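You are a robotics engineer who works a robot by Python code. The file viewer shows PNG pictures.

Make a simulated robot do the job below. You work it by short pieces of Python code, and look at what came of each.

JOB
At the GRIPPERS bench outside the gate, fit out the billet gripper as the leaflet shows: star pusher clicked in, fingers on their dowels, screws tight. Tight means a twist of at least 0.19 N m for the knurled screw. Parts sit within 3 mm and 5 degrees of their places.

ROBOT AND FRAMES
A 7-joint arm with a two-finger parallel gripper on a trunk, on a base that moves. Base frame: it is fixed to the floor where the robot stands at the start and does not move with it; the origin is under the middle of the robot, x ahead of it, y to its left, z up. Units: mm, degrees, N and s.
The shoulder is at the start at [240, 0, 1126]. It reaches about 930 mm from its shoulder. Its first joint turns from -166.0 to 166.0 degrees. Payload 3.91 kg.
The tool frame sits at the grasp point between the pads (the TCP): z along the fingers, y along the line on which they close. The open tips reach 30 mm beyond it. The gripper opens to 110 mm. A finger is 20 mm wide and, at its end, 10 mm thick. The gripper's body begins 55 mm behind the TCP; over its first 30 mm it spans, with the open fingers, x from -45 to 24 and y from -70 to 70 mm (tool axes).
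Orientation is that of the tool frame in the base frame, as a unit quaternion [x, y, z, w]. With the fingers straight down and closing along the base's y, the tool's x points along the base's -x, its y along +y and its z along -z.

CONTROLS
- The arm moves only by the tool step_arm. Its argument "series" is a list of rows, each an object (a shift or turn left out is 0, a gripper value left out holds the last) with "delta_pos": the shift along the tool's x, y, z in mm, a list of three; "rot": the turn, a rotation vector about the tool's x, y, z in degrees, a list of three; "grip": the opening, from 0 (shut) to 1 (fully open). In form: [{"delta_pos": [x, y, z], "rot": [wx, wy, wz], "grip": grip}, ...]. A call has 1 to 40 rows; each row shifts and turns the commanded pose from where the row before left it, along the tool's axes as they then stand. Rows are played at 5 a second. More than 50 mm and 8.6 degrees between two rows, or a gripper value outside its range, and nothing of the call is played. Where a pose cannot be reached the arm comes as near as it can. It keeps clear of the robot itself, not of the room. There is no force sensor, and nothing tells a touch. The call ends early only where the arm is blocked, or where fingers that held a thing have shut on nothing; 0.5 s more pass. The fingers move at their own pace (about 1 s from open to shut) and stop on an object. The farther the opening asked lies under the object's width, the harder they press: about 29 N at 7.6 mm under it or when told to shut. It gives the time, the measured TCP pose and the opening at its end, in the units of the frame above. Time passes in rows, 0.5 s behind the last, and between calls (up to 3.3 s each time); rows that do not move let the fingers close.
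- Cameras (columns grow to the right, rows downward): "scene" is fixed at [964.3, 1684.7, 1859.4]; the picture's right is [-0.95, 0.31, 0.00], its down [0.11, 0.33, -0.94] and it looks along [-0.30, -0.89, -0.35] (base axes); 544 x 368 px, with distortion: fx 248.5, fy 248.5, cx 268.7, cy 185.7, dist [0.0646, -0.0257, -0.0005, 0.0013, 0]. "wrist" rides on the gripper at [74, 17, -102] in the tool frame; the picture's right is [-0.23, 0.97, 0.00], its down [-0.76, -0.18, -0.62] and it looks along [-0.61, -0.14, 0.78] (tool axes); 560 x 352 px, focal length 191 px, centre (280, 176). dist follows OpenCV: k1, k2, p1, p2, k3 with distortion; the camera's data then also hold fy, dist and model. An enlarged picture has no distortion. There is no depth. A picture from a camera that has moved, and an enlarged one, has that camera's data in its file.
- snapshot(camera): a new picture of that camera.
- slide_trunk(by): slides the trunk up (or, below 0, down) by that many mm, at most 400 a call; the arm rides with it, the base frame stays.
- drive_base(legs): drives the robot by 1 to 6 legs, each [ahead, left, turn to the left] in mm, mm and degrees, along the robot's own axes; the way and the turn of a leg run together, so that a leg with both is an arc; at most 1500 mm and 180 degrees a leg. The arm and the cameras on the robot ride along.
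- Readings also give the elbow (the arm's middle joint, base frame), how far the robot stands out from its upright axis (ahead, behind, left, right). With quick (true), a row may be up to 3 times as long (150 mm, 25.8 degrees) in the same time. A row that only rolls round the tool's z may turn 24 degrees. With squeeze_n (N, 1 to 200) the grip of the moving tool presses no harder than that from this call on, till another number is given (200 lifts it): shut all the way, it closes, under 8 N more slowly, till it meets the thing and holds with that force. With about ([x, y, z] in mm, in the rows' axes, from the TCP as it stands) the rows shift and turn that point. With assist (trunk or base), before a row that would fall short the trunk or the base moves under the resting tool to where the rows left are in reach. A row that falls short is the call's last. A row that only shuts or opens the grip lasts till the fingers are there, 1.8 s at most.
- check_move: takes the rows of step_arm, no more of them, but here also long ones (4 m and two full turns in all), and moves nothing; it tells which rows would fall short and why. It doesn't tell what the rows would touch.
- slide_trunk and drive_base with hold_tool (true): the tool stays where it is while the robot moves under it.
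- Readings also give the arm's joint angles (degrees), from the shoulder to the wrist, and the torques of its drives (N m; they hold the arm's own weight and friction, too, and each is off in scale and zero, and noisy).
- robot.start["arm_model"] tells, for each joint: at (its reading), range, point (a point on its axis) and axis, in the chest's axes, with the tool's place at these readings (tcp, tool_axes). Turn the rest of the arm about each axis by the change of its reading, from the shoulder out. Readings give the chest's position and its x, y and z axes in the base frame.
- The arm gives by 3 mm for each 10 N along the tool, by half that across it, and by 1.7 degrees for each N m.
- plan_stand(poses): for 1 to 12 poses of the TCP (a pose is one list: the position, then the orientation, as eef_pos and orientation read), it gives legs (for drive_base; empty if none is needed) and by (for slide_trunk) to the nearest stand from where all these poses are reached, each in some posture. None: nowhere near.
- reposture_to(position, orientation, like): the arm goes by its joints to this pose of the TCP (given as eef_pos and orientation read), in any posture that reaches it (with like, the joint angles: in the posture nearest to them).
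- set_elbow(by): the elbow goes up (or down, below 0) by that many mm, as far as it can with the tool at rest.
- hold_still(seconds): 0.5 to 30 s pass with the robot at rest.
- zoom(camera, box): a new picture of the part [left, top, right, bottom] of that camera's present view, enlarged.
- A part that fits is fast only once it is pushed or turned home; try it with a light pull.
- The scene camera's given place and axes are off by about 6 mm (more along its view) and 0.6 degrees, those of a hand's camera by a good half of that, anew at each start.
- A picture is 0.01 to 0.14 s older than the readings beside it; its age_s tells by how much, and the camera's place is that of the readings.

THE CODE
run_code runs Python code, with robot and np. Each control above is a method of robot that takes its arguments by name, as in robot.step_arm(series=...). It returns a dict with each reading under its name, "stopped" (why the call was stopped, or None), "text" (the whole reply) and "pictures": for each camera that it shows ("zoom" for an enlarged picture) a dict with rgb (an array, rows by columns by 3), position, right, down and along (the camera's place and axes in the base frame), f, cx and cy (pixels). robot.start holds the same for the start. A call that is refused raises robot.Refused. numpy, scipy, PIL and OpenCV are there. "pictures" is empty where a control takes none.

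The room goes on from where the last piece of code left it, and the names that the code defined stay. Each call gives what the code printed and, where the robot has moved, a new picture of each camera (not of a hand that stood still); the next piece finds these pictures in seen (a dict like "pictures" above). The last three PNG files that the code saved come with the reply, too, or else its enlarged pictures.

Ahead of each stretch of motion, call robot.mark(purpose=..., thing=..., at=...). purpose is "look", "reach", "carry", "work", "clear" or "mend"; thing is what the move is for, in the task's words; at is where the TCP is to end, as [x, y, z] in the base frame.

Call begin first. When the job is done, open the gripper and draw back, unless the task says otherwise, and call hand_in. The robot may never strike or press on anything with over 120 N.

Request:
begin()

```text
The code runs in /workdir/runs/start0.
clock: 0.0
eef_pos: [543.5, 284.1, 1169.7]
orientation: [0.001, 1.0, 0.0, 0.0]
grip_width: 109.9
joint angles: [-98.4, 103.4, 61.5, 107.1, 67.3, 112.0, 163.4]
joint torques: [2.14, 13.49, -8.39, -2.84, -0.21, 0.05, 0.26]
elbow: [223.1, 346.9, 1226.1]
trunk travel left (down, up): [-641.0, 41.0]
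robot x, y, heading: [-3.0, -0.3, 0.0]
stands out: [590.0, 340.0, 415.0, 340.0]
chest position: [140.0, -0.0, 1126.2]
chest axes: [[1.0, 0.0, 0.0], [0.0, 1.0, 0.0], [0.0, 0.0, 1.0]]
at 0 s; pictures: scene, wrist
```

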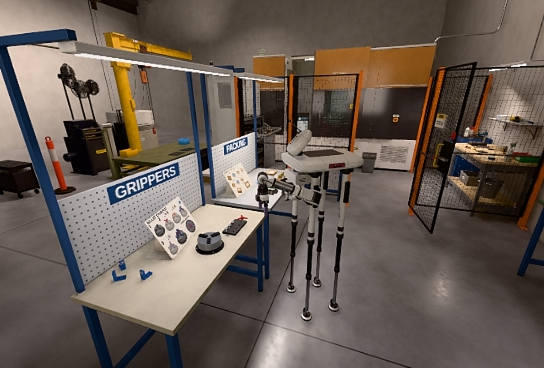

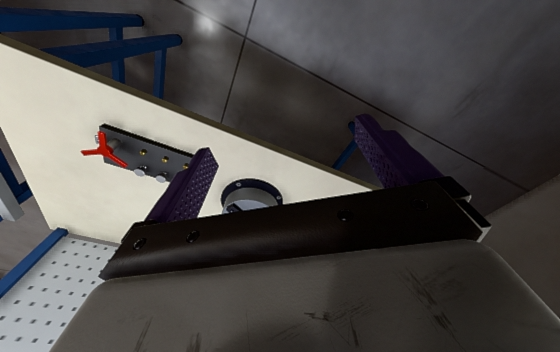

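```python
from PIL import Image
import json
print({k:v for k,v in robot.start.items() if k not in('pictures','text')})
def save(p,name,scale=1):
    im=Image.fromarray(p['rgb'])
    if scale!=1: im=im.resize((int(im.width*scale),int(im.height*scale)),Image.LANCZOS)
    im.save(name)
def zoom(cam,box,name=None,scale=1):
    r=robot.zoom(camera=cam,box=box); p=r['pictures']['zoom']
    if name: save(p,name,scale)
    return p
z1=zoom('scene',[135,190,215,265],'z1.png')
z2=zoom('scene',[185,205,265,265],'z2.png')
z3=zoom('scene',[95,245,175,295],'z3.png')
print({k:v for k,v in z1.items() if k!='rgb'}, z1['rgb'].shape)
```

```text
{'stopped': None, 'clock': 0.0, 'eef_pos': [543.5, 284.1, 1169.7], 'orientation': [0.001, 1.0, 0.0, 0.0], 'grip_width': 109.9, 'joint angles': [-98.4, 103.4, 61.5, 107.1, 67.3, 112.0, 163.4], 'joint torques': [2.14, 13.49, -8.39, -2.84, -0.21, 0.05, 0.26], 'elbow': [223.1, 346.9, 1226.1], 'trunk travel left (down, up)': [-641.0, 41.0], 'robot x, y, heading': [-3.0, -0.3, 0.0], 'stands out': [590.0, 340.0, 415.0, 340.0], 'chest position': [140.0, -0.0, 1126.2], 'chest axes': [[1.0, 0.0, 0.0], [0.0, 1.0, 0.0], [0.0, 0.0, 1.0]], 'arm_model': {'at': [-98.37, 103.42, 61.51, 107.1, 67.27, 112.01, 163.38], 'range': [[-164.0, 164.0], [-66.0, 124.0], [-147.0, 147.0], [2.0, 147.0], [-164.0, 164.0], [-115.0, 115.0], [-172.0, 172.0]], 'point': [[100.0, 0.0, 100.0], [100.0, 0.0, 0.0], [84.7, 103.9, 25.1], [80.3, 347.1, 99.9], [187.0, 349.1, 155.8], [404.4, 284.2, 247.6], [404.4, 284.2, 177.6]], 'axis': [[0.0, 0.0, -1.0], [0.9893, 0.1456, 0.0], [-0.1416, 0.9623, 0.2322], [0.4422, 0.2713, -0.8549], [0.8882, -0.2654, 0.3751], [0.2863, 0.9581, 0.0001], [0.0005, 0.0, -1.0]], 'slides': [False, False, False, False, False, False, False], 'tcp': [404.5, 284.2, 42.6], 'tool_axes':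 [[-1.0, 0.0002, -0.0005], [0.0002, 1.0, 0.0], [0.0005, 0.0, -1.0]]}}
{'position': array([ 964.3, 1684.7, 1859.4]), 'right': array([-0.9492,  0.3147,  0.    ]), 'down': array([ 0.1094,  0.3299, -0.9377]), 'along': array([-0.2951, -0.89  , -0.3475]), 'f': 1238.9, 'cx': 733.6, 'cy': -21.2, 'age_s': 0.032} (371, 544, 3)
at 0 s; pictures: z1.png, z2.png, z3.png
```

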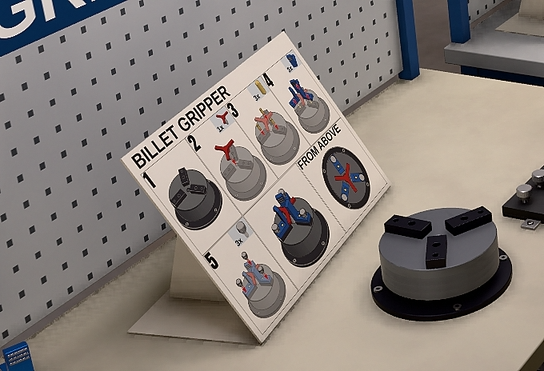

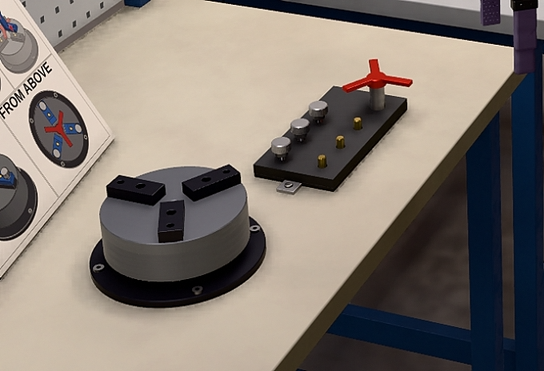

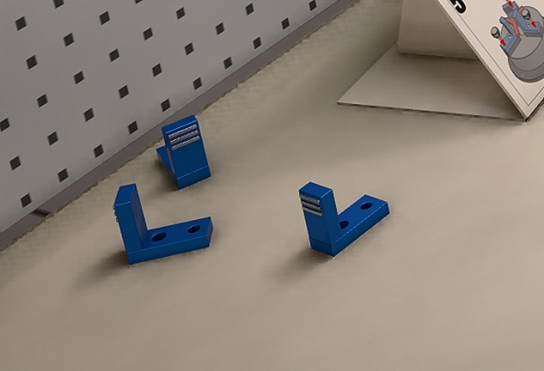

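```python
a=zoom('scene',[145,194,195,232],'z1.png',2)
b=zoom('scene',[155,218,203,260],'z2.png',2)
c=zoom('scene',[190,226,230,258],'z3.png',2)
print(a['f'],a['rgb'].shape)
```

```text
2441.7 (371, 544, 3)
at 0 s; pictures: z1.png, z2.png, z3.png
```

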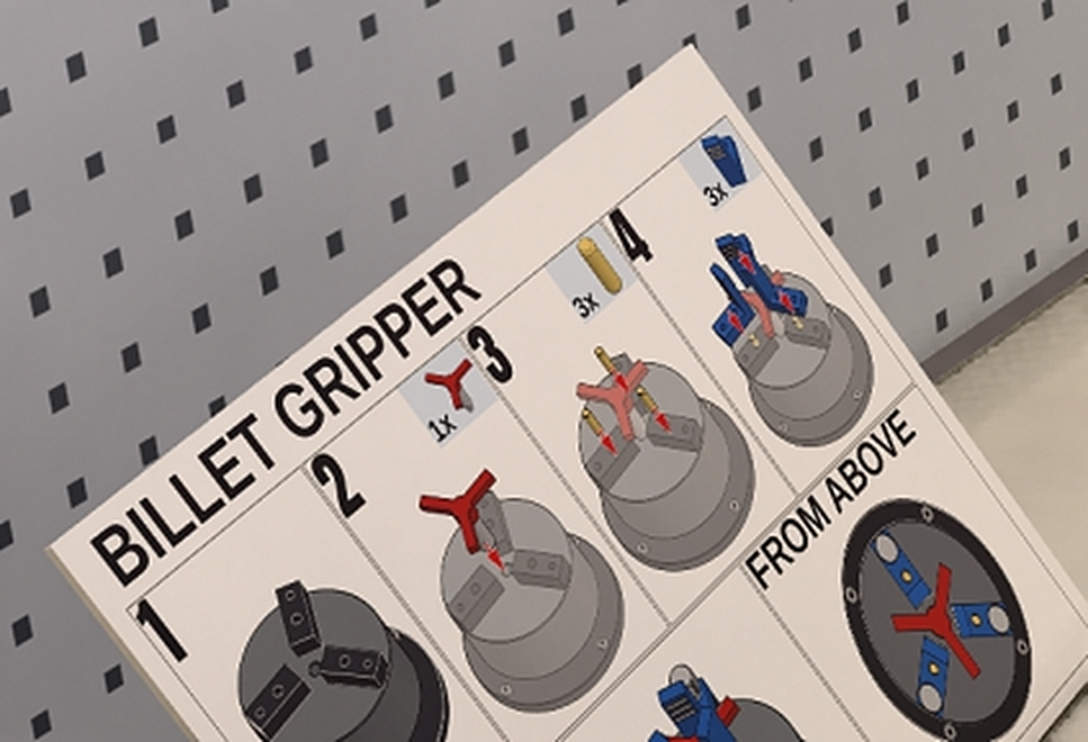

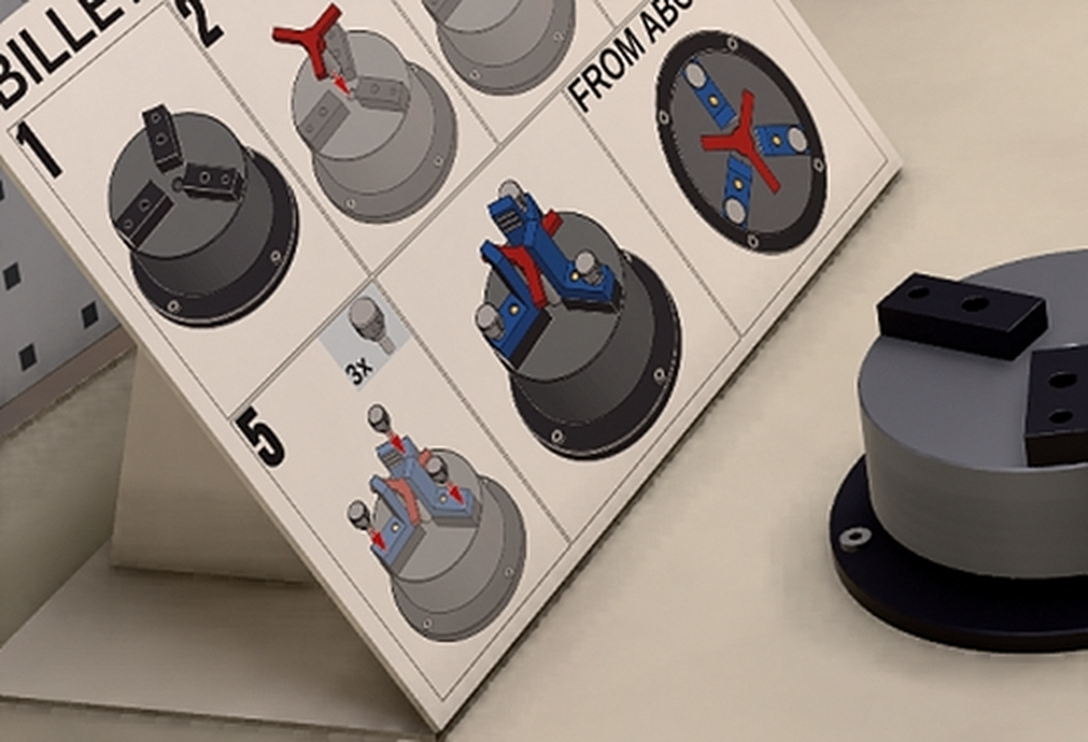

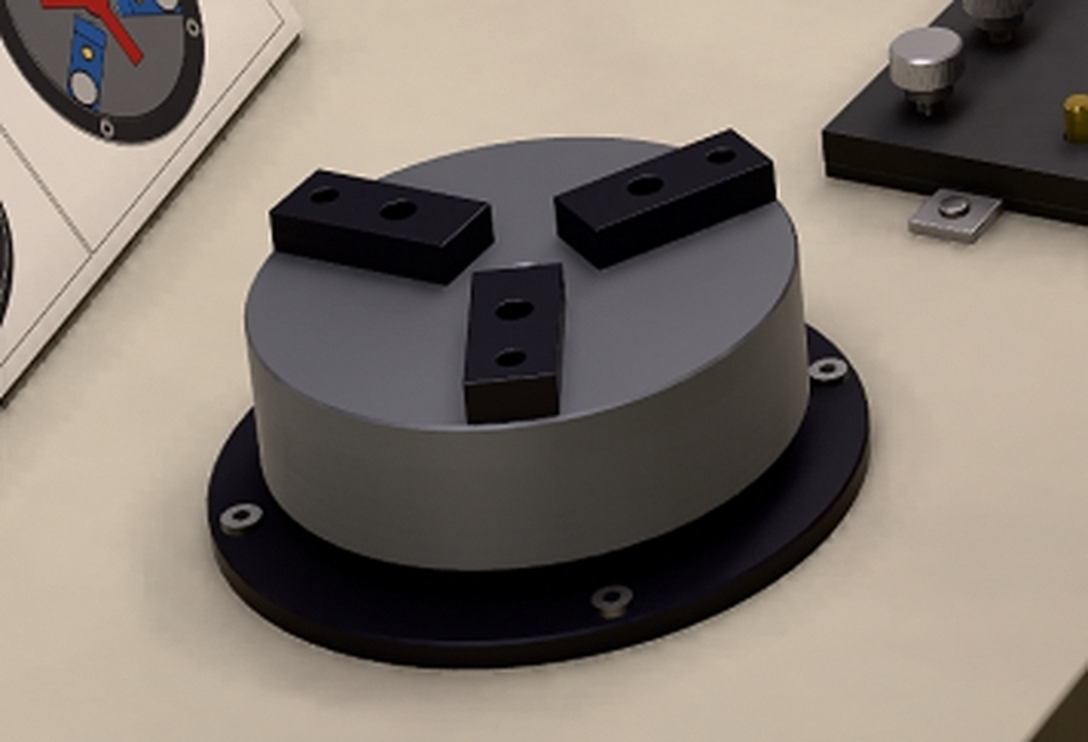

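```python
sc_body=c
sc_tray=zoom('scene',[218,210,252,240],'z1.png',2)
w_tray=zoom('wrist',[70,105,210,195],'z2.png',2)
w_body=zoom('wrist',[205,160,300,220],'z3.png',2)
for p in (sc_tray,w_tray,w_body): print({k:v for k,v in p.items() if k!='rgb'}, p['rgb'].shape)
```

```text
{'position': array([ 964.3, 1684.7, 1859.4]), 'right': array([-0.9492,  0.3147,  0.    ]), 'down': array([ 0.1094,  0.3299, -0.9377]), 'along': array([-0.2951, -0.89  , -0.3475]), 'f': 3090.7, 'cx': 690.0, 'cy': -301.9, 'age_s': 0.032} (371, 544, 3)
{'position': array([ 472.3,  301.7, 1270.7]), 'right': array([ 2.268e-01,  9.740e-01, -4.000e-04]), 'down': array([ 0.7619, -0.1771,  0.6231]), 'along': array([ 0.6068, -0.1416, -0.7822]), 'f': 748.6, 'cx': 827.6, 'cy': 277.7, 'age_s': 0.032} (352, 560, 3)
{'position': array([ 472.3,  301.7, 1270.7]), 'right': array([ 2.268e-01,  9.740e-01, -4.000e-04]), 'down': array([ 0.7619, -0.1771,  0.6231]), 'along': array([ 0.6068, -0.1416, -0.7822]), 'f': 1122.9, 'cx': 441.3, 'cy': 93.9, 'age_s': 0.032} (352, 560, 3)
at 0 s; pictures: z1.png, z2.png, z3.png
```

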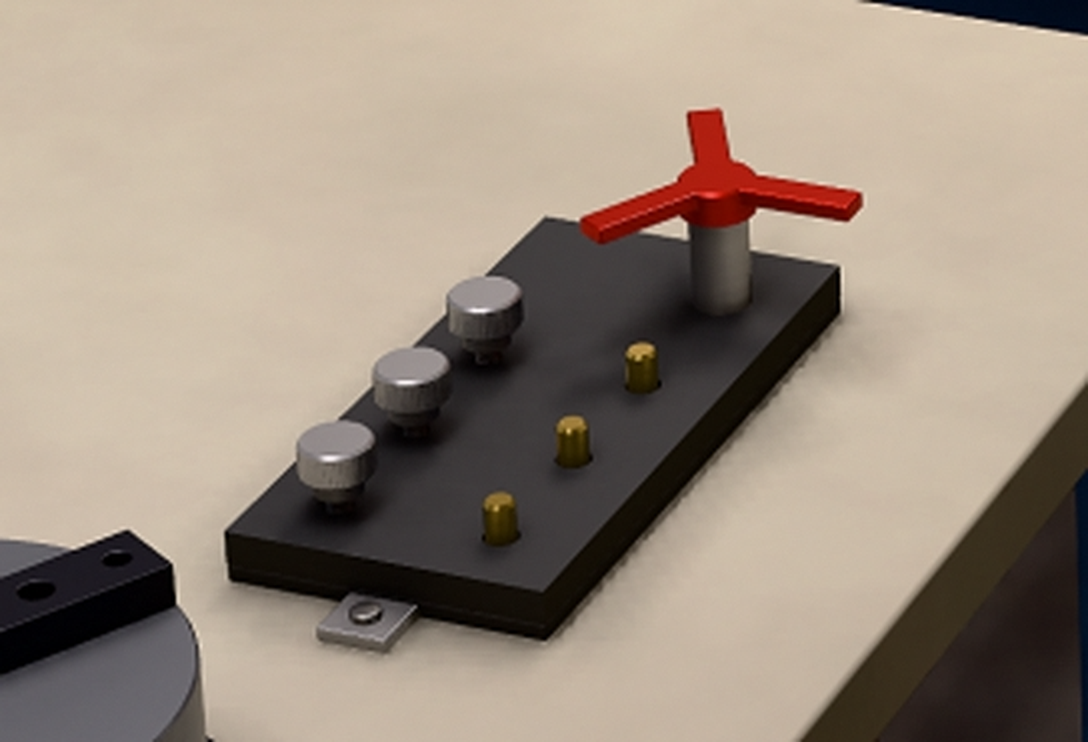

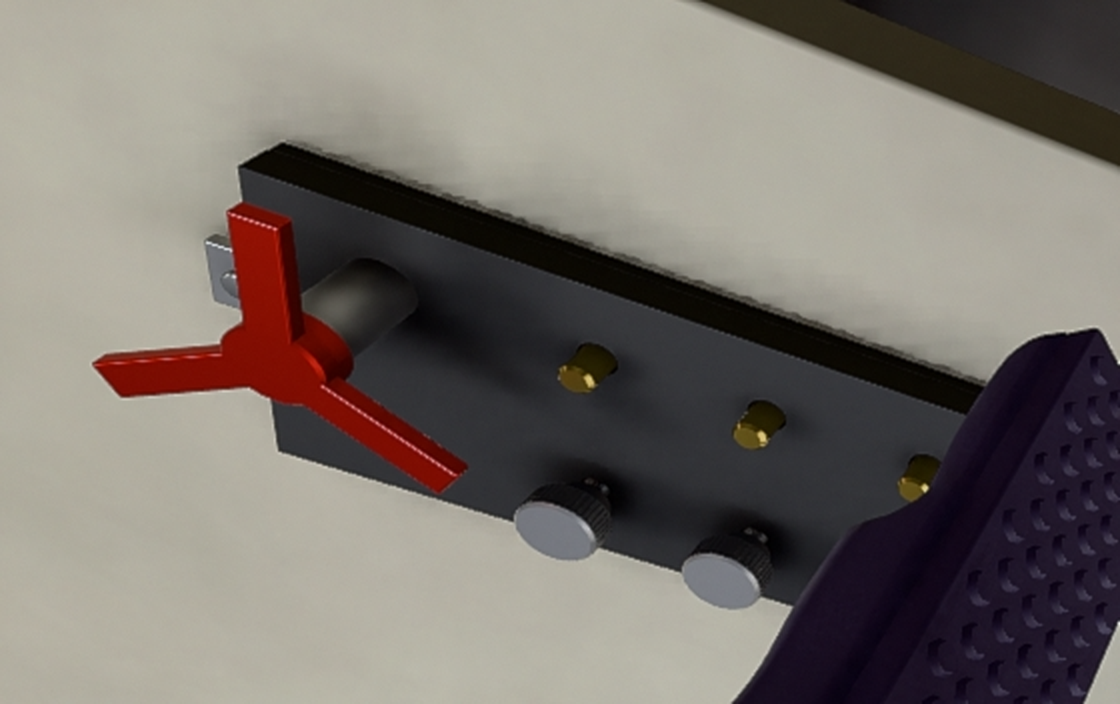

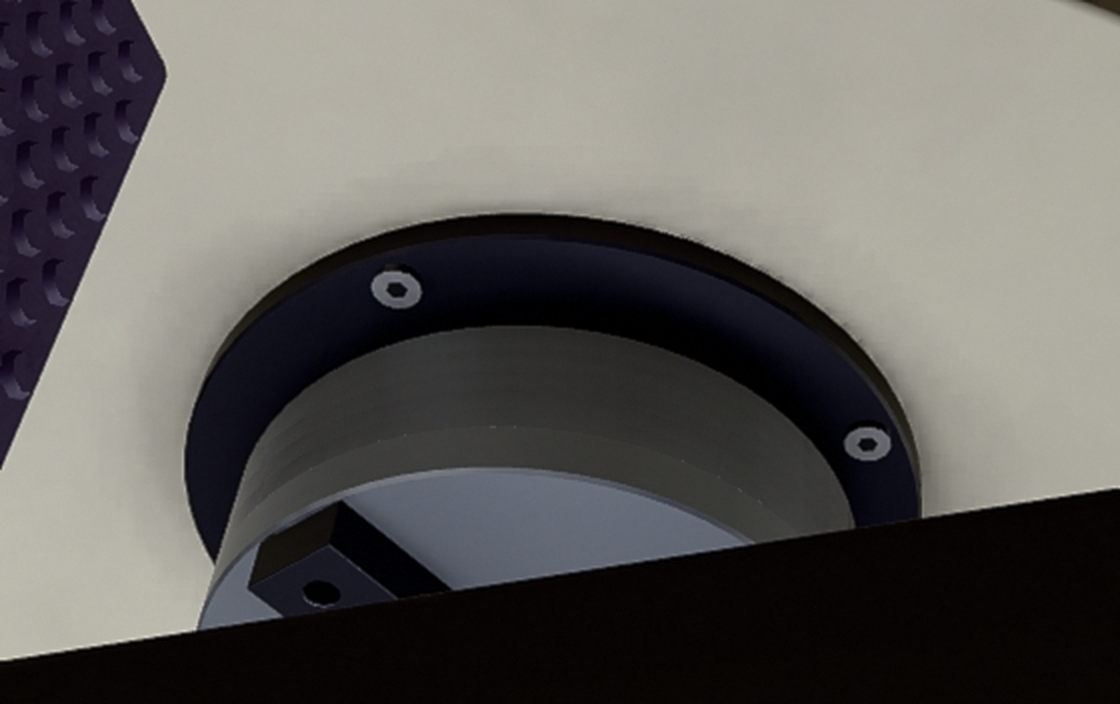

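```python
from scipy.spatial.transform import Rotation as Rot
np.set_printoptions(precision=2,suppress=True,linewidth=150)
def ray(p,u,v,s=2):
    u=u/s;v=v/s
    d=np.array(p['along'])+np.array(p['right'])*(u-p['cx'])/p['f']+np.array(p['down'])*(v-p['cy'])/p['f']
    return np.array(p['position'],float),d/np.linalg.norm(d)
def tri(*rs):
    A=np.zeros((3,3));b=np.zeros(3)
    for o,d in rs:
        M=np.eye(3)-np.outer(d,d);A+=M;b+=M@o
    x=np.linalg.solve(A,b)
    return x,[round(float(np.linalg.norm(np.cross(x-o,d))),2) for o,d in rs]
def onz(r,z):
    o,d=r;return o+d*(z-o[2])/d[2]
def proj(p,X,s=2):
    d=np.array(X,float)-p['position']
    z=d@np.array(p['along'])
    return np.stack([(d@np.array(p['right'])/z*p['f']+p['cx'])*s,(d@np.array(p['down'])/z*p['f']+p['cy'])*s],-1)
for n,a_,b_ in [('star',(716,180),(272,361)),('d1',(641,349),(577,377)),('d2',(572,423),(750,434)),('d3',(499,499),(913,487)),('s1',(484,296),(556,530)),('s2',(411,367),(722,581)),
  ('trayFR',(839,266),(239,167)),('trayBR',(547,217),(279,450)),('trayFRbot',(841,312),(283,143))]:
    print(n,*tri(ray(sc_tray,*a_),ray(w_tray,*b_)))
for n,a_,b_ in [('bolt1',(827,368),(396,289)),('bolt2',(612,597),(867,443)),('hole',(720,156),(322,593))]:
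    print(n,*tri(ray(sc_body,*a_),ray(w_body,*b_)))
```

```text
star [ 597.35 -128.25  903.38] [2.71, 2.71]
d1 [634.5  -78.05 872.37] [2.3, 2.3]
d2 [665.32 -38.33 872.3 ] [2.49, 2.49]
d3 [696.09   0.99 872.19] [2.33, 2.33]
s1 [ 679.15 -112.67  882.39] [3.02, 3.02]
s2 [710.19 -72.72 882.76] [3.02, 3.02]
trayFR [ 554.98 -138.45  858.88] [3.17, 3.17]
trayBR [ 641.5  -203.61  859.67] [3.23, 3.23]
trayFRbot [ 555.02 -138.3   841.41] [3.28, 3.28]
bolt1 [796.35 104.75 853.82] [2.99, 2.99]
bolt2 [873.89 205.   853.8 ] [3.16, 3.16]
hole [822.03  90.43 926.51] [3.04, 3.04]
at 0 s; pictures: none, as the robot has not moved
```

```python
for n,uv in dict(A_out=(720,156),A_in=(644,185),B_out=(324,195),B_in=(398,209),C_out=(510,357),C_in=(514,309)).items():
    print(n,onz(ray(sc_body,*uv),926.5))
sc_f=zoom('scene',[106,256,158,286],'z1.png',2)
sc_all=zoom('scene',[0,20,380,368],'z2.png',2)
sc_b=zoom('scene',[60,180,290,350],'z3.png',2)
```

```text
A_out [821.04  95.8  926.5 ]
A_in [845.23 105.52 926.5 ]
B_out [938.07  80.79 926.5 ]
B_in [917.43  96.04 926.5 ]
C_out [893.39 188.66 926.5 ]
C_in [889.73 163.23 926.5 ]
at 0 s; pictures: z1.png, z2.png, z3.png
```

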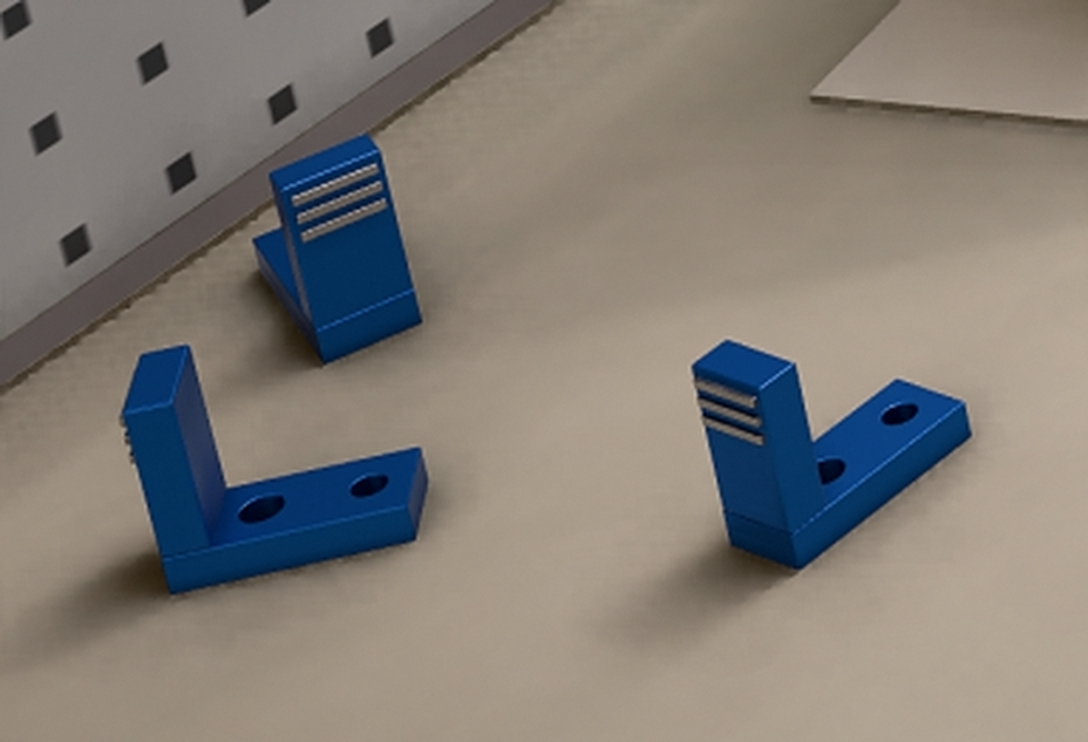

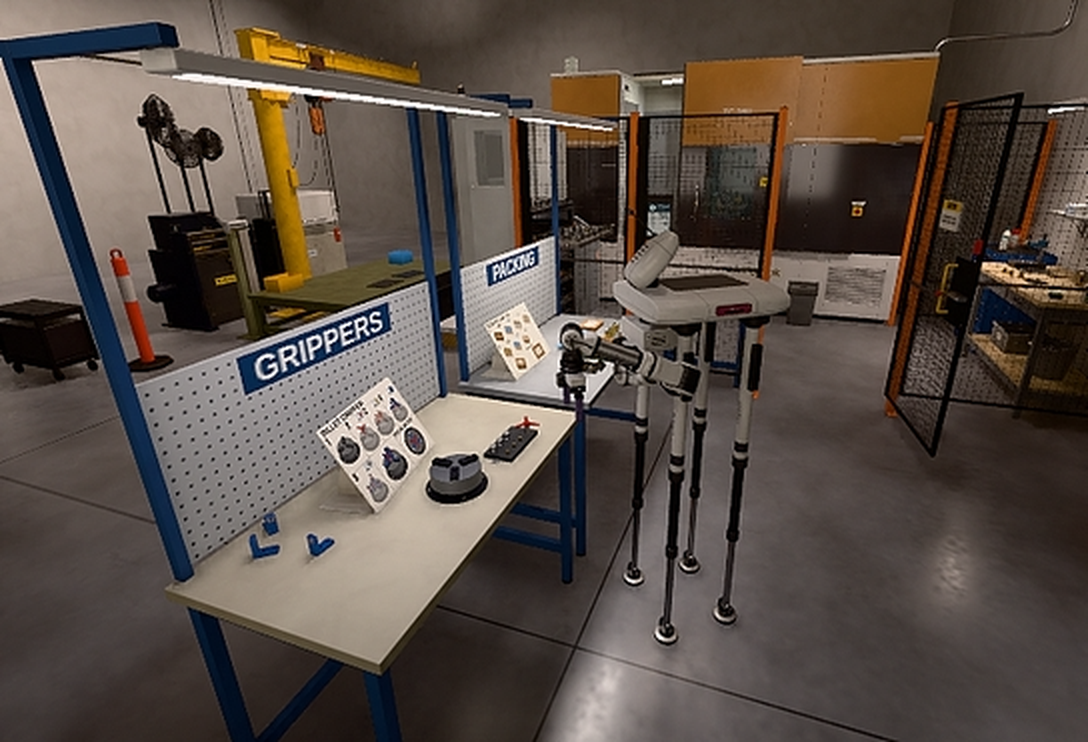

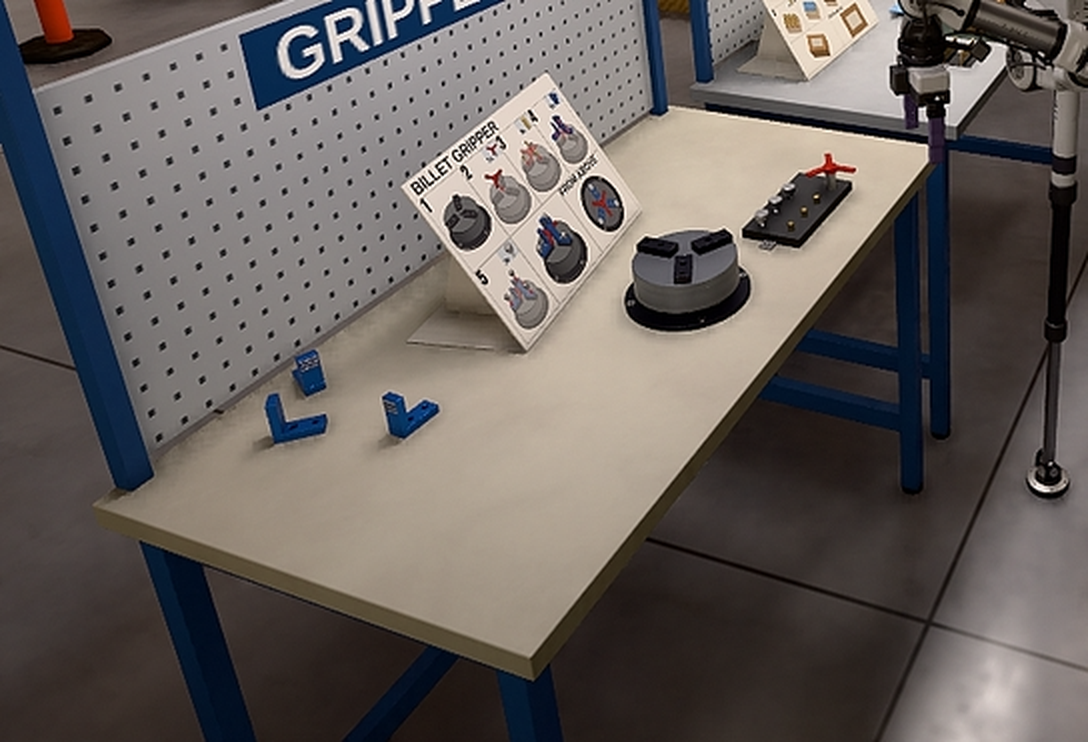

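```python
ZB=842
th=np.radians(52.1); eL=np.array([np.cos(th),np.sin(th),0]); eI=np.array([np.sin(th),-np.cos(th),0])
C0=np.array([884,120,0.])
def bc(X): X=np.array(X)-C0; return np.array([X@eI,X@eL,X[2]])
for n,uv in dict(FL=(532,658),FR=(935,155),BL=(94,505),BR=(665,107),peg1=(160,452),peg2=(650,120),leafFL=(526,350),leafFR=(643,210),leafBL=(407,342)).items():
    X=onz(ray(sc_b,*uv),ZB);print(n,X,bc(X))
for n,uv in dict(f1a=(170,594),f1b=(416,540),f1c=(429,482),f2a=(323,363),f2b=(422,322),f3a=(731,545),f3b=(798,569),f3c=(972,433)).items():
    X=onz(ray(sc_f,*uv),ZB);print(n,X,bc(X))
# heights
def height(p,uv,xy):
    o,d=ray(p,*uv); t=((np.array(xy[:2])-o[:2])@d[:2])/(d[:2]@d[:2]); return o+t*d
X=onz(ray(sc_f,798,569),ZB); print(height(sc_f,(760,388),X),height(sc_f,(791,535),X))
print('robot',bc([0,0,0]),'star',bc([597,-128,903]))
for uv in [(665,637),(724,618),(633,579),(688,567)]: print(onz(ray(sc_all,*uv),0))
```

```text
FL [1107.68  739.72  842.  ] [-204.18  626.41  842.  ]
FR [ 362.38 -218.74  842.  ] [-203.52 -587.72  842.  ]
BL [1618.65  347.78  842.  ] [439.77 631.02 842.  ]
BR [ 857.04 -626.57  842.  ] [ 437.33 -605.67  842.  ]
peg1 [1571.37  267.41  842.  ] [451.84 538.56 842.  ]
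peg2 [ 893.43 -568.02  842.  ] [ 430.08 -537.11  842.  ]
leafFL [1126.43  191.1   842.  ] [147.62 205.02 842.  ]
leafFR [ 934.2  -177.29  842.  ] [ 222.23 -203.74  842.  ]
leafBL [1295.44  114.86  842.  ] [327.82 248.68 842.  ]
f1a [1433.89  298.03  842.  ] [324.55 478.27 842.  ]
f1b [1374.89  295.46  842.  ] [279.57 440.   842.  ]
f1c [1375.8   270.71  842.  ] [295.49 421.02 842.  ]
f2a [1413.74  205.62  842.  ] [365.41 392.97 842.  ]
f2b [1390.19  194.57  842.  ] [353.62 369.79 842.  ]
f3a [1292.97  324.69  842.  ] [196.97 412.75 842.  ]
f3b [1274.47  340.71  842.  ] [172.53 414.02 842.  ]
f3c [1234.85  296.21  842.  ] [168.61 354.57 842.  ]
[1274.4   340.7   901.85] [1274.43  340.7   853.36]
robot [-623.84 -637.72    0.  ] star [ -74.12 -371.99  903.  ]
[123.91 188.88   0.  ]
[-157.38  180.24    0.  ]
[ 121.34 -149.74    0.  ]
[-158.6  -139.01    0.  ]
at 0 s; pictures: none, as the robot has not moved
```

```python
sc_r=zoom('scene',[215,120,400,330],'z1.png',2)
sc_h=zoom('scene',[240,168,295,215],'z2.png',2)
w_f=zoom('wrist',[110,90,500,300],'z3.png',2)
print(robot.start['text'] if 'text' in robot.start else '')
```

```text
clock: 0.0
eef_pos: [543.5, 284.1, 1169.7]
orientation: [0.001, 1.0, 0.0, 0.0]
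grip_width: 109.9
joint angles: [-98.4, 103.4, 61.5, 107.1, 67.3, 112.0, 163.4]
joint torques: [2.14, 13.49, -8.39, -2.84, -0.21, 0.05, 0.26]
elbow: [223.1, 346.9, 1226.1]
trunk travel left (down, up): [-641.0, 41.0]
robot x, y, heading: [-3.0, -0.3, 0.0]
stands out: [590.0, 340.0, 415.0, 340.0]
chest position: [140.0, -0.0, 1126.2]
chest axes: [[1.0, 0.0, 0.0], [0.0, 1.0, 0.0], [0.0, 0.0, 1.0]]
at 0 s; pictures: z1.png, z2.png, z3.png
```

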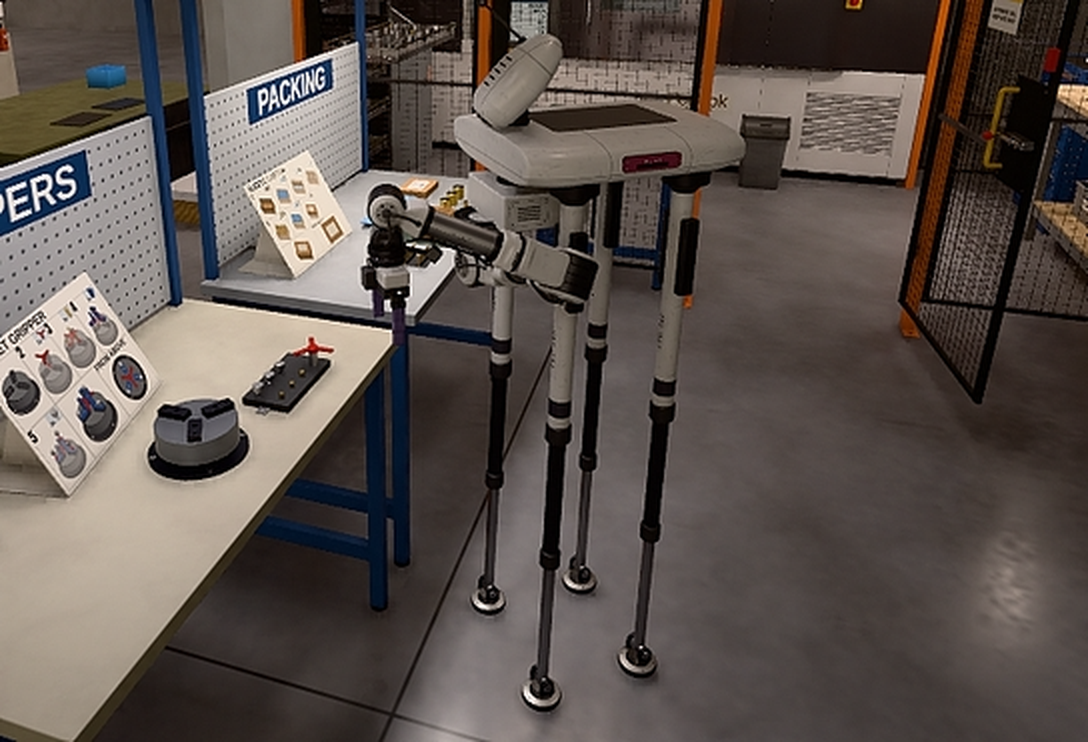

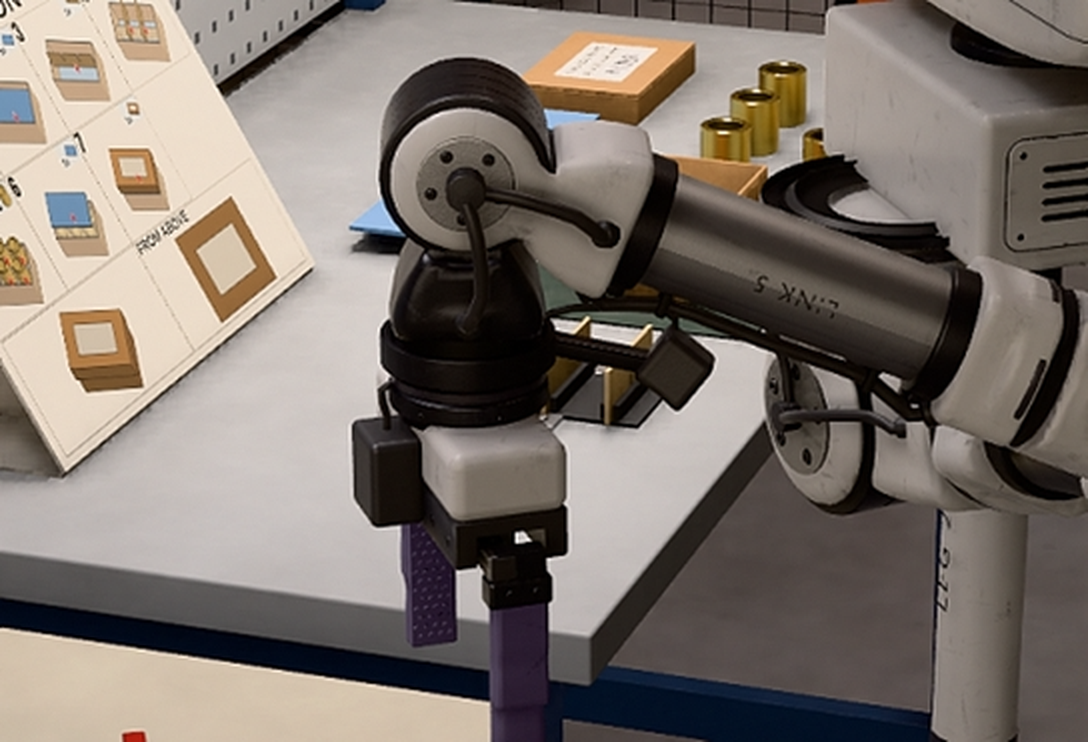

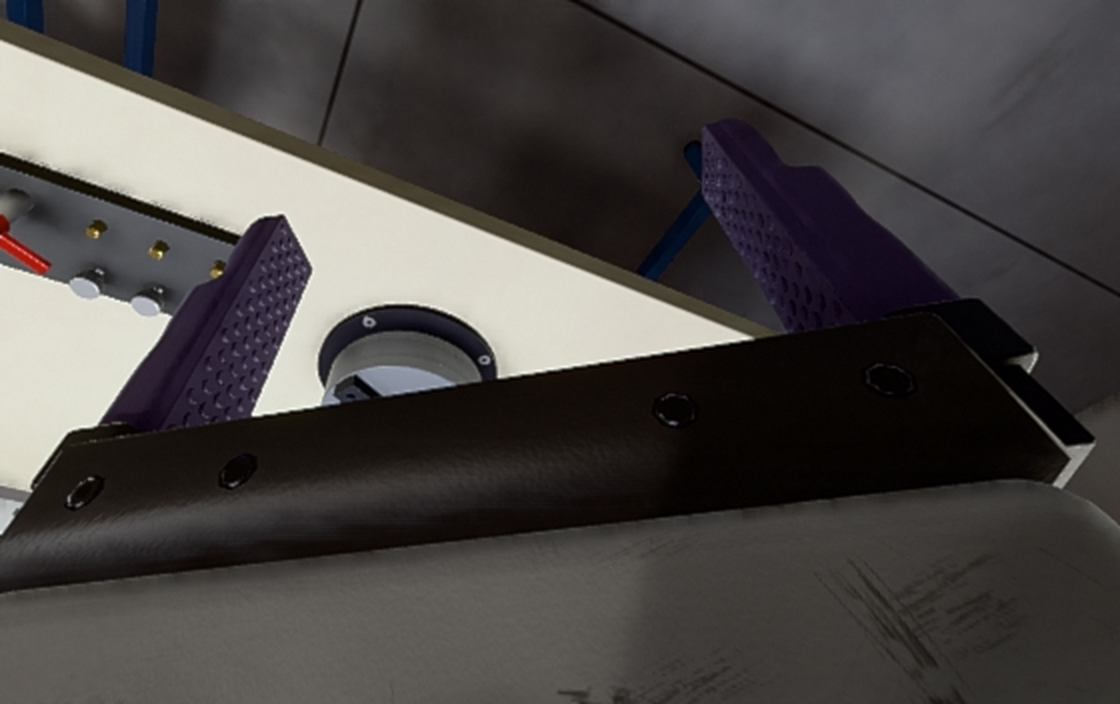

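```python
from scipy.spatial.transform import Slerp
HB=-37.9
def wb(I,L,z): return C0+eI*I+eL*L+np.array([0,0,z])
def Rdown_w(a):
    a=np.radians(a); x=np.array([np.cos(a),np.sin(a),0]); z=np.array([0,0,-1.]); return np.stack([x,np.cross(z,x),z],1)
def Rdown(psi): return Rdown_w(psi+HB)
def rows_from(p0,R0,poses):
    rows=[];p=np.array(p0,float);R=R0
    for q in poses:
        P,Rn=q[0],q[1]
        row={'delta_pos':[float(v) for v in R.T@(P-p)],'rot':[float(v) for v in Rot.from_matrix(R.T@Rn).as_rotvec(degrees=True)]}
        if len(q)>2 and q[2] is not None: row['grip']=float(np.clip(q[2]/110,0,1))
        rows.append(row);p=np.array(P,float);R=Rn
    return rows
def test_stand(I0,L0):
    W=[(0,0,1080,-200),(-74,-372,1000,-200),(-74,-372,915,-200),(0,0,1050,-200),(0,0,960,-200),(0,0,1050,-120),(60,400,1050,-94),(185,410,910,-94),(185,410,1020,-94),(330,468,1020,-140),(330,468,910,-140),(330,468,1020,0),(365,380,1020,153),(365,380,910,153),(365,380,1020,153),(60,380,1050,110),(0,0,1050,60),(0,0,990,60)]
    poses=[(np.array([I-I0,L-L0,z]),Rdown_w(a)) for I,L,z,a in W]
    r=robot.check_move(series=rows_from(robot.start['eef_pos'],Rot.from_quat(robot.start['orientation']).as_matrix(),poses))
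    print(I0,L0,r['text'])
test_stand(-500,150)
test_stand(-520,190)
test_stand(-550,230)
```

```text
-500 150 every row is in reach
-520 190 every row is in reach
-550 230 every row is in reach
at 0 s; pictures: scene, wrist
```

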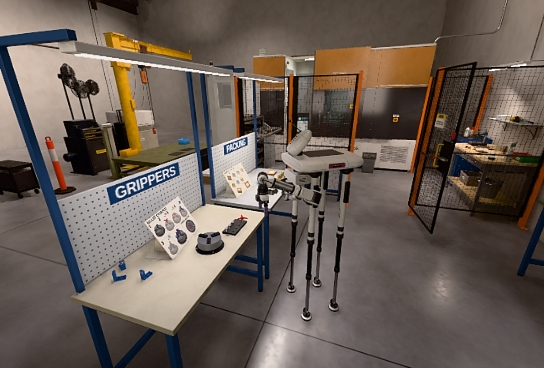

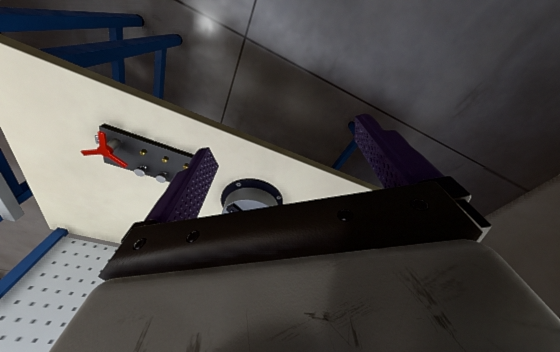

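```python
goal=wb(-515,170,0); d=goal[:2]-np.array([-3,-0.3]); t=np.radians(HB)
V=np.array([[np.sin(t),-(1-np.cos(t))],[1-np.cos(t),np.sin(t)]])/t
al=np.linalg.solve(V,d);print(goal,al)
robot.mark(purpose='reach',thing='star pusher',at=[float(v) for v in wb(-515+546,170+284,1170)])
last=robot.drive_base(legs=[[float(al[0]),float(al[1]),HB]])
print(last['text'],bc(last['eef_pos']))
```

```text
[582.05 570.5    0.  ] [374.77 743.33]
clock: 6.4
eef_pos: [1189.3, 467.8, 1168.1]
orientation: [0.322, 0.947, 0.0, 0.001]
grip_width: 109.9
joint angles: [-98.4, 103.4, 61.5, 107.1, 67.3, 112.0, 163.4]
joint torques: [1.75, 13.34, -8.66, -2.78, -0.16, 0.03, 0.25]
elbow: [971.1, 717.2, 1224.9]
trunk travel left (down, up): [-641.0, 41.0]
robot x, y, heading: [585.1, 573.6, -37.6]
stands out: [590.0, 340.0, 415.0, 340.0]
chest position: [696.4, 489.5, 1126.4]
chest axes: [[0.7926, -0.6097, 0.0], [0.6097, 0.7926, -0.0002], [0.0002, 0.0002, 1.0]] [  27.26  461.98 1168.1 ]
at 6 s; pictures: scene, wrist
```

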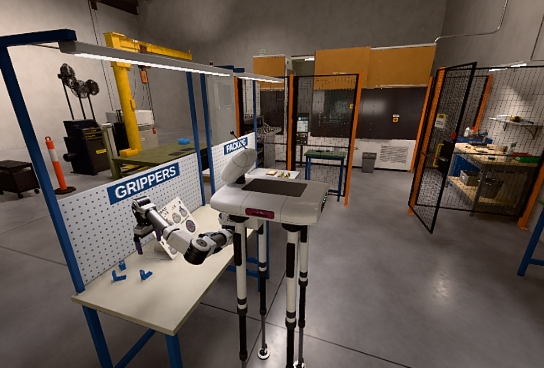

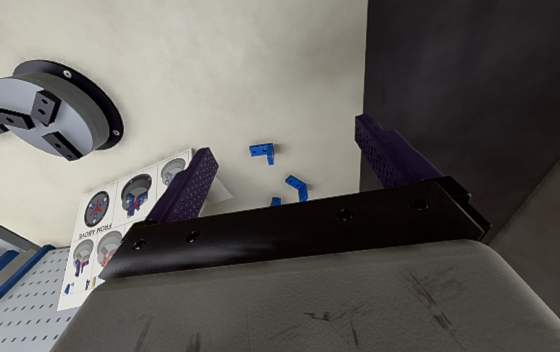

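```python
SH={}
def wz(key,box,name=None,scale=2):
    r=robot.zoom(camera='wrist',box=[float(v) for v in box]); p=dict(r['pictures']['zoom'])
    p['rd']={k:v for k,v in r.items() if k not in('pictures','text')}
    SH[key]=p
    if name: save(p,name,scale)
    return p
p=wz('v1_f',[235,135,325,215],'z1.png')
print(p['rd'],{k:v for k,v in p.items() if k not in('rgb','rd')})
wz('v1_b',[0,55,135,165],'z2.png')
p2=wz('v1_l',[55,140,215,315])
Image.fromarray(p2['rgb'][::-1,::-1]).resize((1120,704),Image.LANCZOS).save('z3.png')
R=Rot.from_quat(last['orientation']).as_matrix()
print(R.T@(p['position']-np.array(last['eef_pos'])))
np.set_printoptions(precision=4,suppress=True,linewidth=150)
print(R.T@np.stack([p['right'],p['down'],p['along']],1))
print(seen['wrist']['position'], robot.start['pictures']['wrist']['position'])
AM=robot.start['arm_model']
def fk(q,cp,ca):
    T=np.eye(4)
    for i in range(7):
        a=np.array(AM['axis'][i]);a/=np.linalg.norm(a);pt=np.array(AM['point'][i])
        Ri=Rot.from_rotvec(a*np.radians(q[i]-AM['at'][i])).as_matrix()
        Ti=np.eye(4);Ti[:3,:3]=Ri;Ti[:3,3]=pt-Ri@pt;T=T@Ti
    P=T[:3,:3]@np.array(AM['tcp'])+T[:3,3];Rr=T[:3,:3]@np.array(AM['tool_axes']).T
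    Rc=np.array(ca).T
    return Rc@P+np.array(cp),Rc@Rr
print(fk(last['joint angles'],last['chest position'],last['chest axes']))
```

```text
{'stopped': None, '4.40 times; it has an f, cx and cy of its own': ''} {'position': array([1141.9,  526.2, 1269.8]), 'right': array([ 0.77,  0.63, -0.  ]), 'down': array([ 0.5 , -0.6 ,  0.62]), 'along': array([ 0.39, -0.48, -0.78]), 'f': 842.2, 'cx': 280.0, 'cy': 180.4, 'age_s': 0.03}
[  72.98   17.47 -101.83]
[[-0.2277 -0.7626 -0.6055]
 [ 0.9737 -0.1771 -0.1432]
 [ 0.0021 -0.6222  0.7829]]
[1141.9  526.2 1269.8] [ 472.3  301.7 1270.7]
(array([1190.3753,  468.3878, 1168.9187]), array([[-0.7927,  0.6096,  0.0007],
       [ 0.6096,  0.7927, -0.0007],
       [-0.001 , -0.0001, -1.    ]]))
at 6 s; pictures: z1.png, z2.png, z3.png
```

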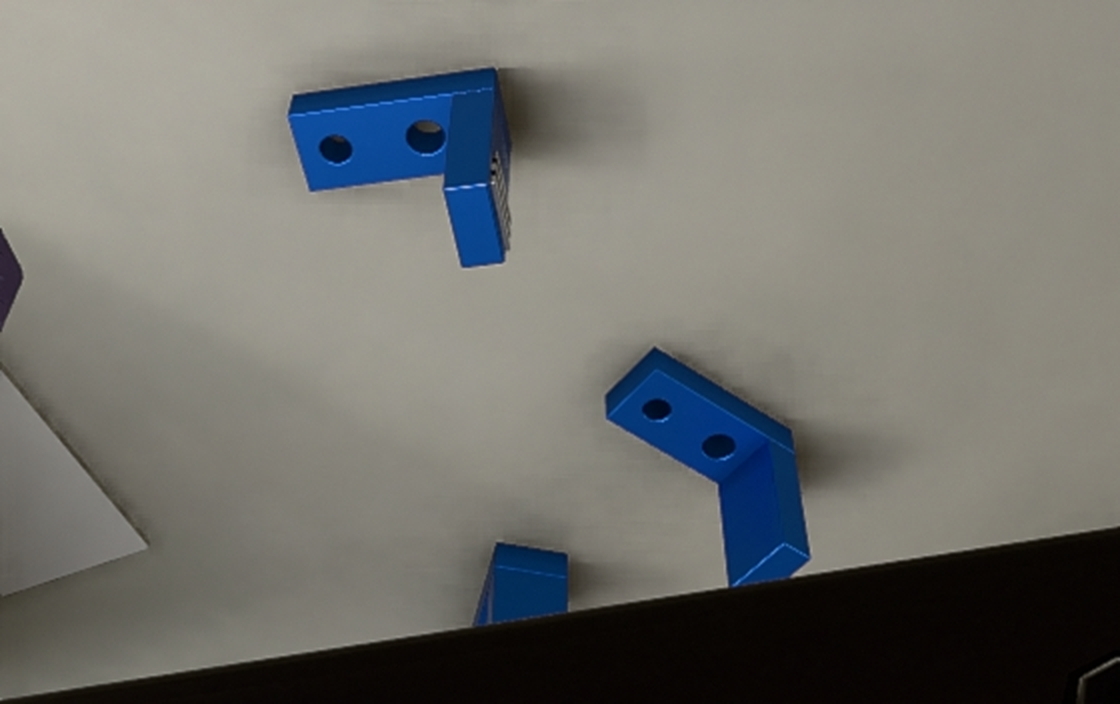

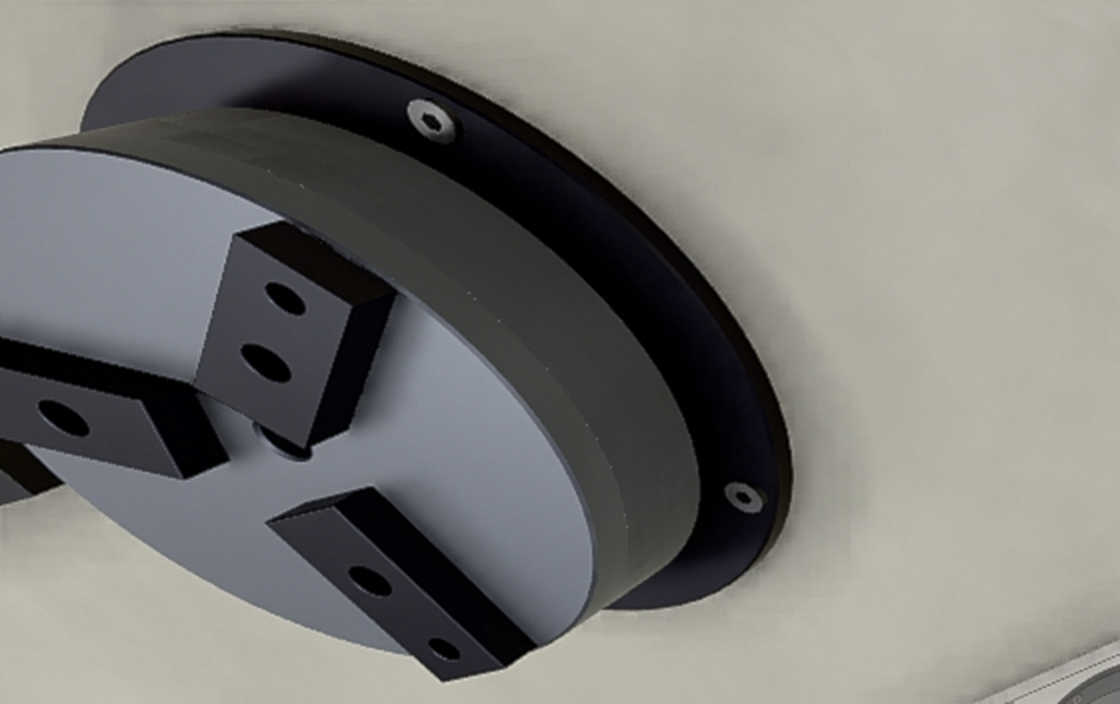

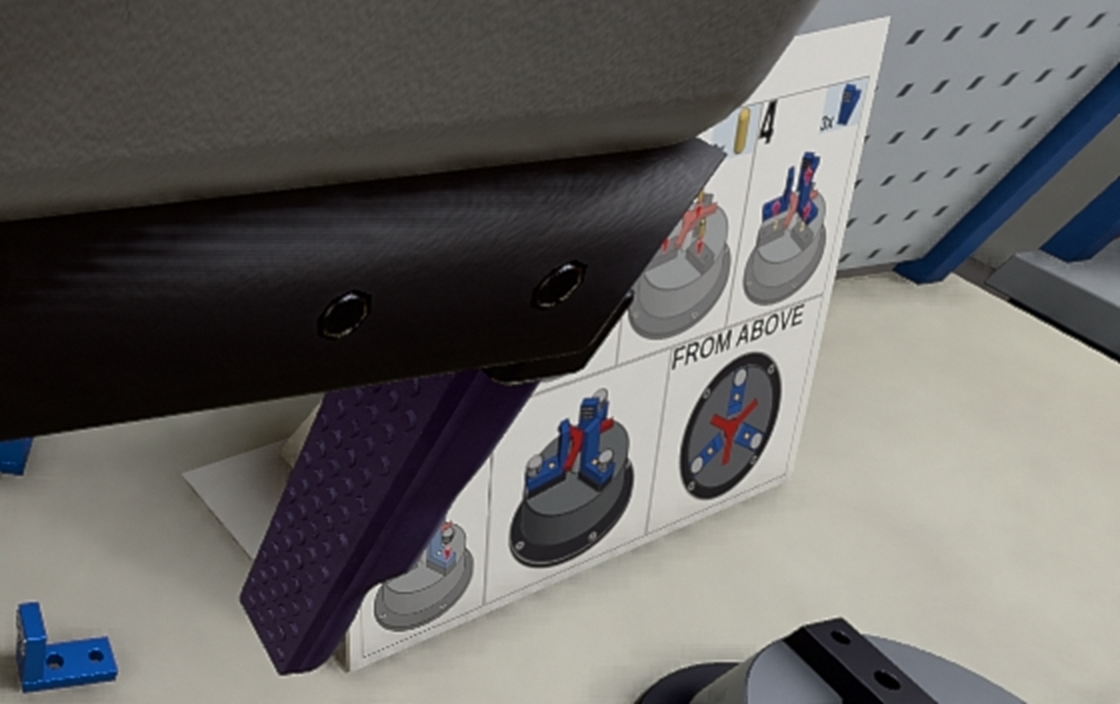

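```python
np.set_printoptions(precision=2,suppress=True,linewidth=150)
c=bc(onz(ray(w_tray,272,361),903.4));print(c)
for a_,b_ in [((227,210),(277,228)),((93,364),(122,397)),((442,493),(462,474))]:
    A=bc(onz(ray(w_tray,*a_),903.4));B=bc(onz(ray(w_tray,*b_),903.4));m=(A+B)/2-c
    print(np.linalg.norm(A-B),np.linalg.norm(m),np.degrees(np.arctan2(m[1],m[0])))
for uv in [(222,340),(290,403),(322,375),(240,323)]: print(np.linalg.norm(bc(onz(ray(w_tray,*uv),903.4))-c))
def wid(p,a,b,X): 
    return np.linalg.norm(np.cross(ray(p,*a)[1],ray(p,*b)[1]))*np.linalg.norm(np.array(X)-p['position'])
print('shaft',wid(sc_tray,(690,260),(750,260),[597,-128,880]),'hub',wid(sc_tray,(679,205),(757,205),[597,-128,880]),'dowel',wid(sc_tray,(482,520),(517,520),[696,1,870]),'head',wid(sc_tray,(296,455),(376,455),[741,-33,880]))
print(height(sc_tray,(718,208),[597.35,-128.25]),height(sc_tray,(716,180),[597.35,-128.25]),height(sc_tray,(723,298),[597.35,-128.25]))
import cv2
def mosaic(box,k=6,cam='wrist'):
    W,H=560/k,352/k
    l,t,r_,b=box; f0=191.*k
    out=np.zeros((int((b-t)*k),int((r_-l)*k),3),np.float32);wt=np.zeros(out.shape[:2],np.float32)
    cx=(280-l)*k;cy=(176-t)*k
    nx=max(1,int(np.ceil((r_-l-3)/(W-3))));ny=max(1,int(np.ceil((b-t-3)/(H-3))))
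    for x in np.linspace(l,max(l,r_-W),nx):
        for y in np.linspace(t,max(t,b-H),ny):
            x=min(x,560-W);y=min(y,352-H)
            p=robot.zoom(camera=cam,box=[float(x),float(y),float(x+W),float(y+H)])['pictures']['zoom']
            s=f0/p['f']
            M=np.array([[s,0,cx-0.5-s*(p['cx']-0.5)],[0,s,cy-0.5-s*(p['cy']-0.5)]])
            h,w=p['rgb'].shape[:2]
            ww=np.outer(np.minimum(np.minimum(np.arange(h)+1,h-np.arange(h)),12),np.minimum(np.minimum(np.arange(w)+1,w-np.arange(w)),12)).astype(np.float32)
            wi=cv2.warpAffine(ww,M,out.shape[1::-1])
            out+=cv2.warpAffine(p['rgb'].astype(np.float32),M,out.shape[1::-1],flags=cv2.INTER_CUBIC,borderMode=cv2.BORDER_REPLICATE)*wi[...,None];wt+=wi
    q={k_:p[k_] for k_ in('position','right','down','along')}
    q.update(rgb=np.clip(out/np.maximum(wt,1e-6)[...,None],0,255).astype(np.uint8),f=f0,cx=cx,cy=cy,zf=p['f'])
    return q
import time;t0=time.time()
m=mosaic([120,100,460,240],6);SH['open']=m;print(time.time()-t0,m['zf'],seen['wrist']['f'],m['rgb'].shape)
save(m,'z1.png')
```

```text
[ -69.91 -373.64  903.4 ]
11.515608183631047 48.09731563175592 -179.6615937091697
11.145303772523741 51.39473035911041 -57.89360130578789
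11.915349064524547 52.18103527011488 59.48267462503106
12.233814396654793
14.42138231622472
12.537748031871537
12.434865076177154
shaft 19.89683292727953 hub 25.893652868823892 dowel 10.770289902888091 head 24.69912782568749
[ 595.6  -127.89  890.39] [ 595.87 -127.95  900.85] [ 595.2  -127.81  856.57]
8.255778074264526 1147.8 191.4 (840, 2040, 3)
at 6 s; pictures: none, as the robot has not moved
```

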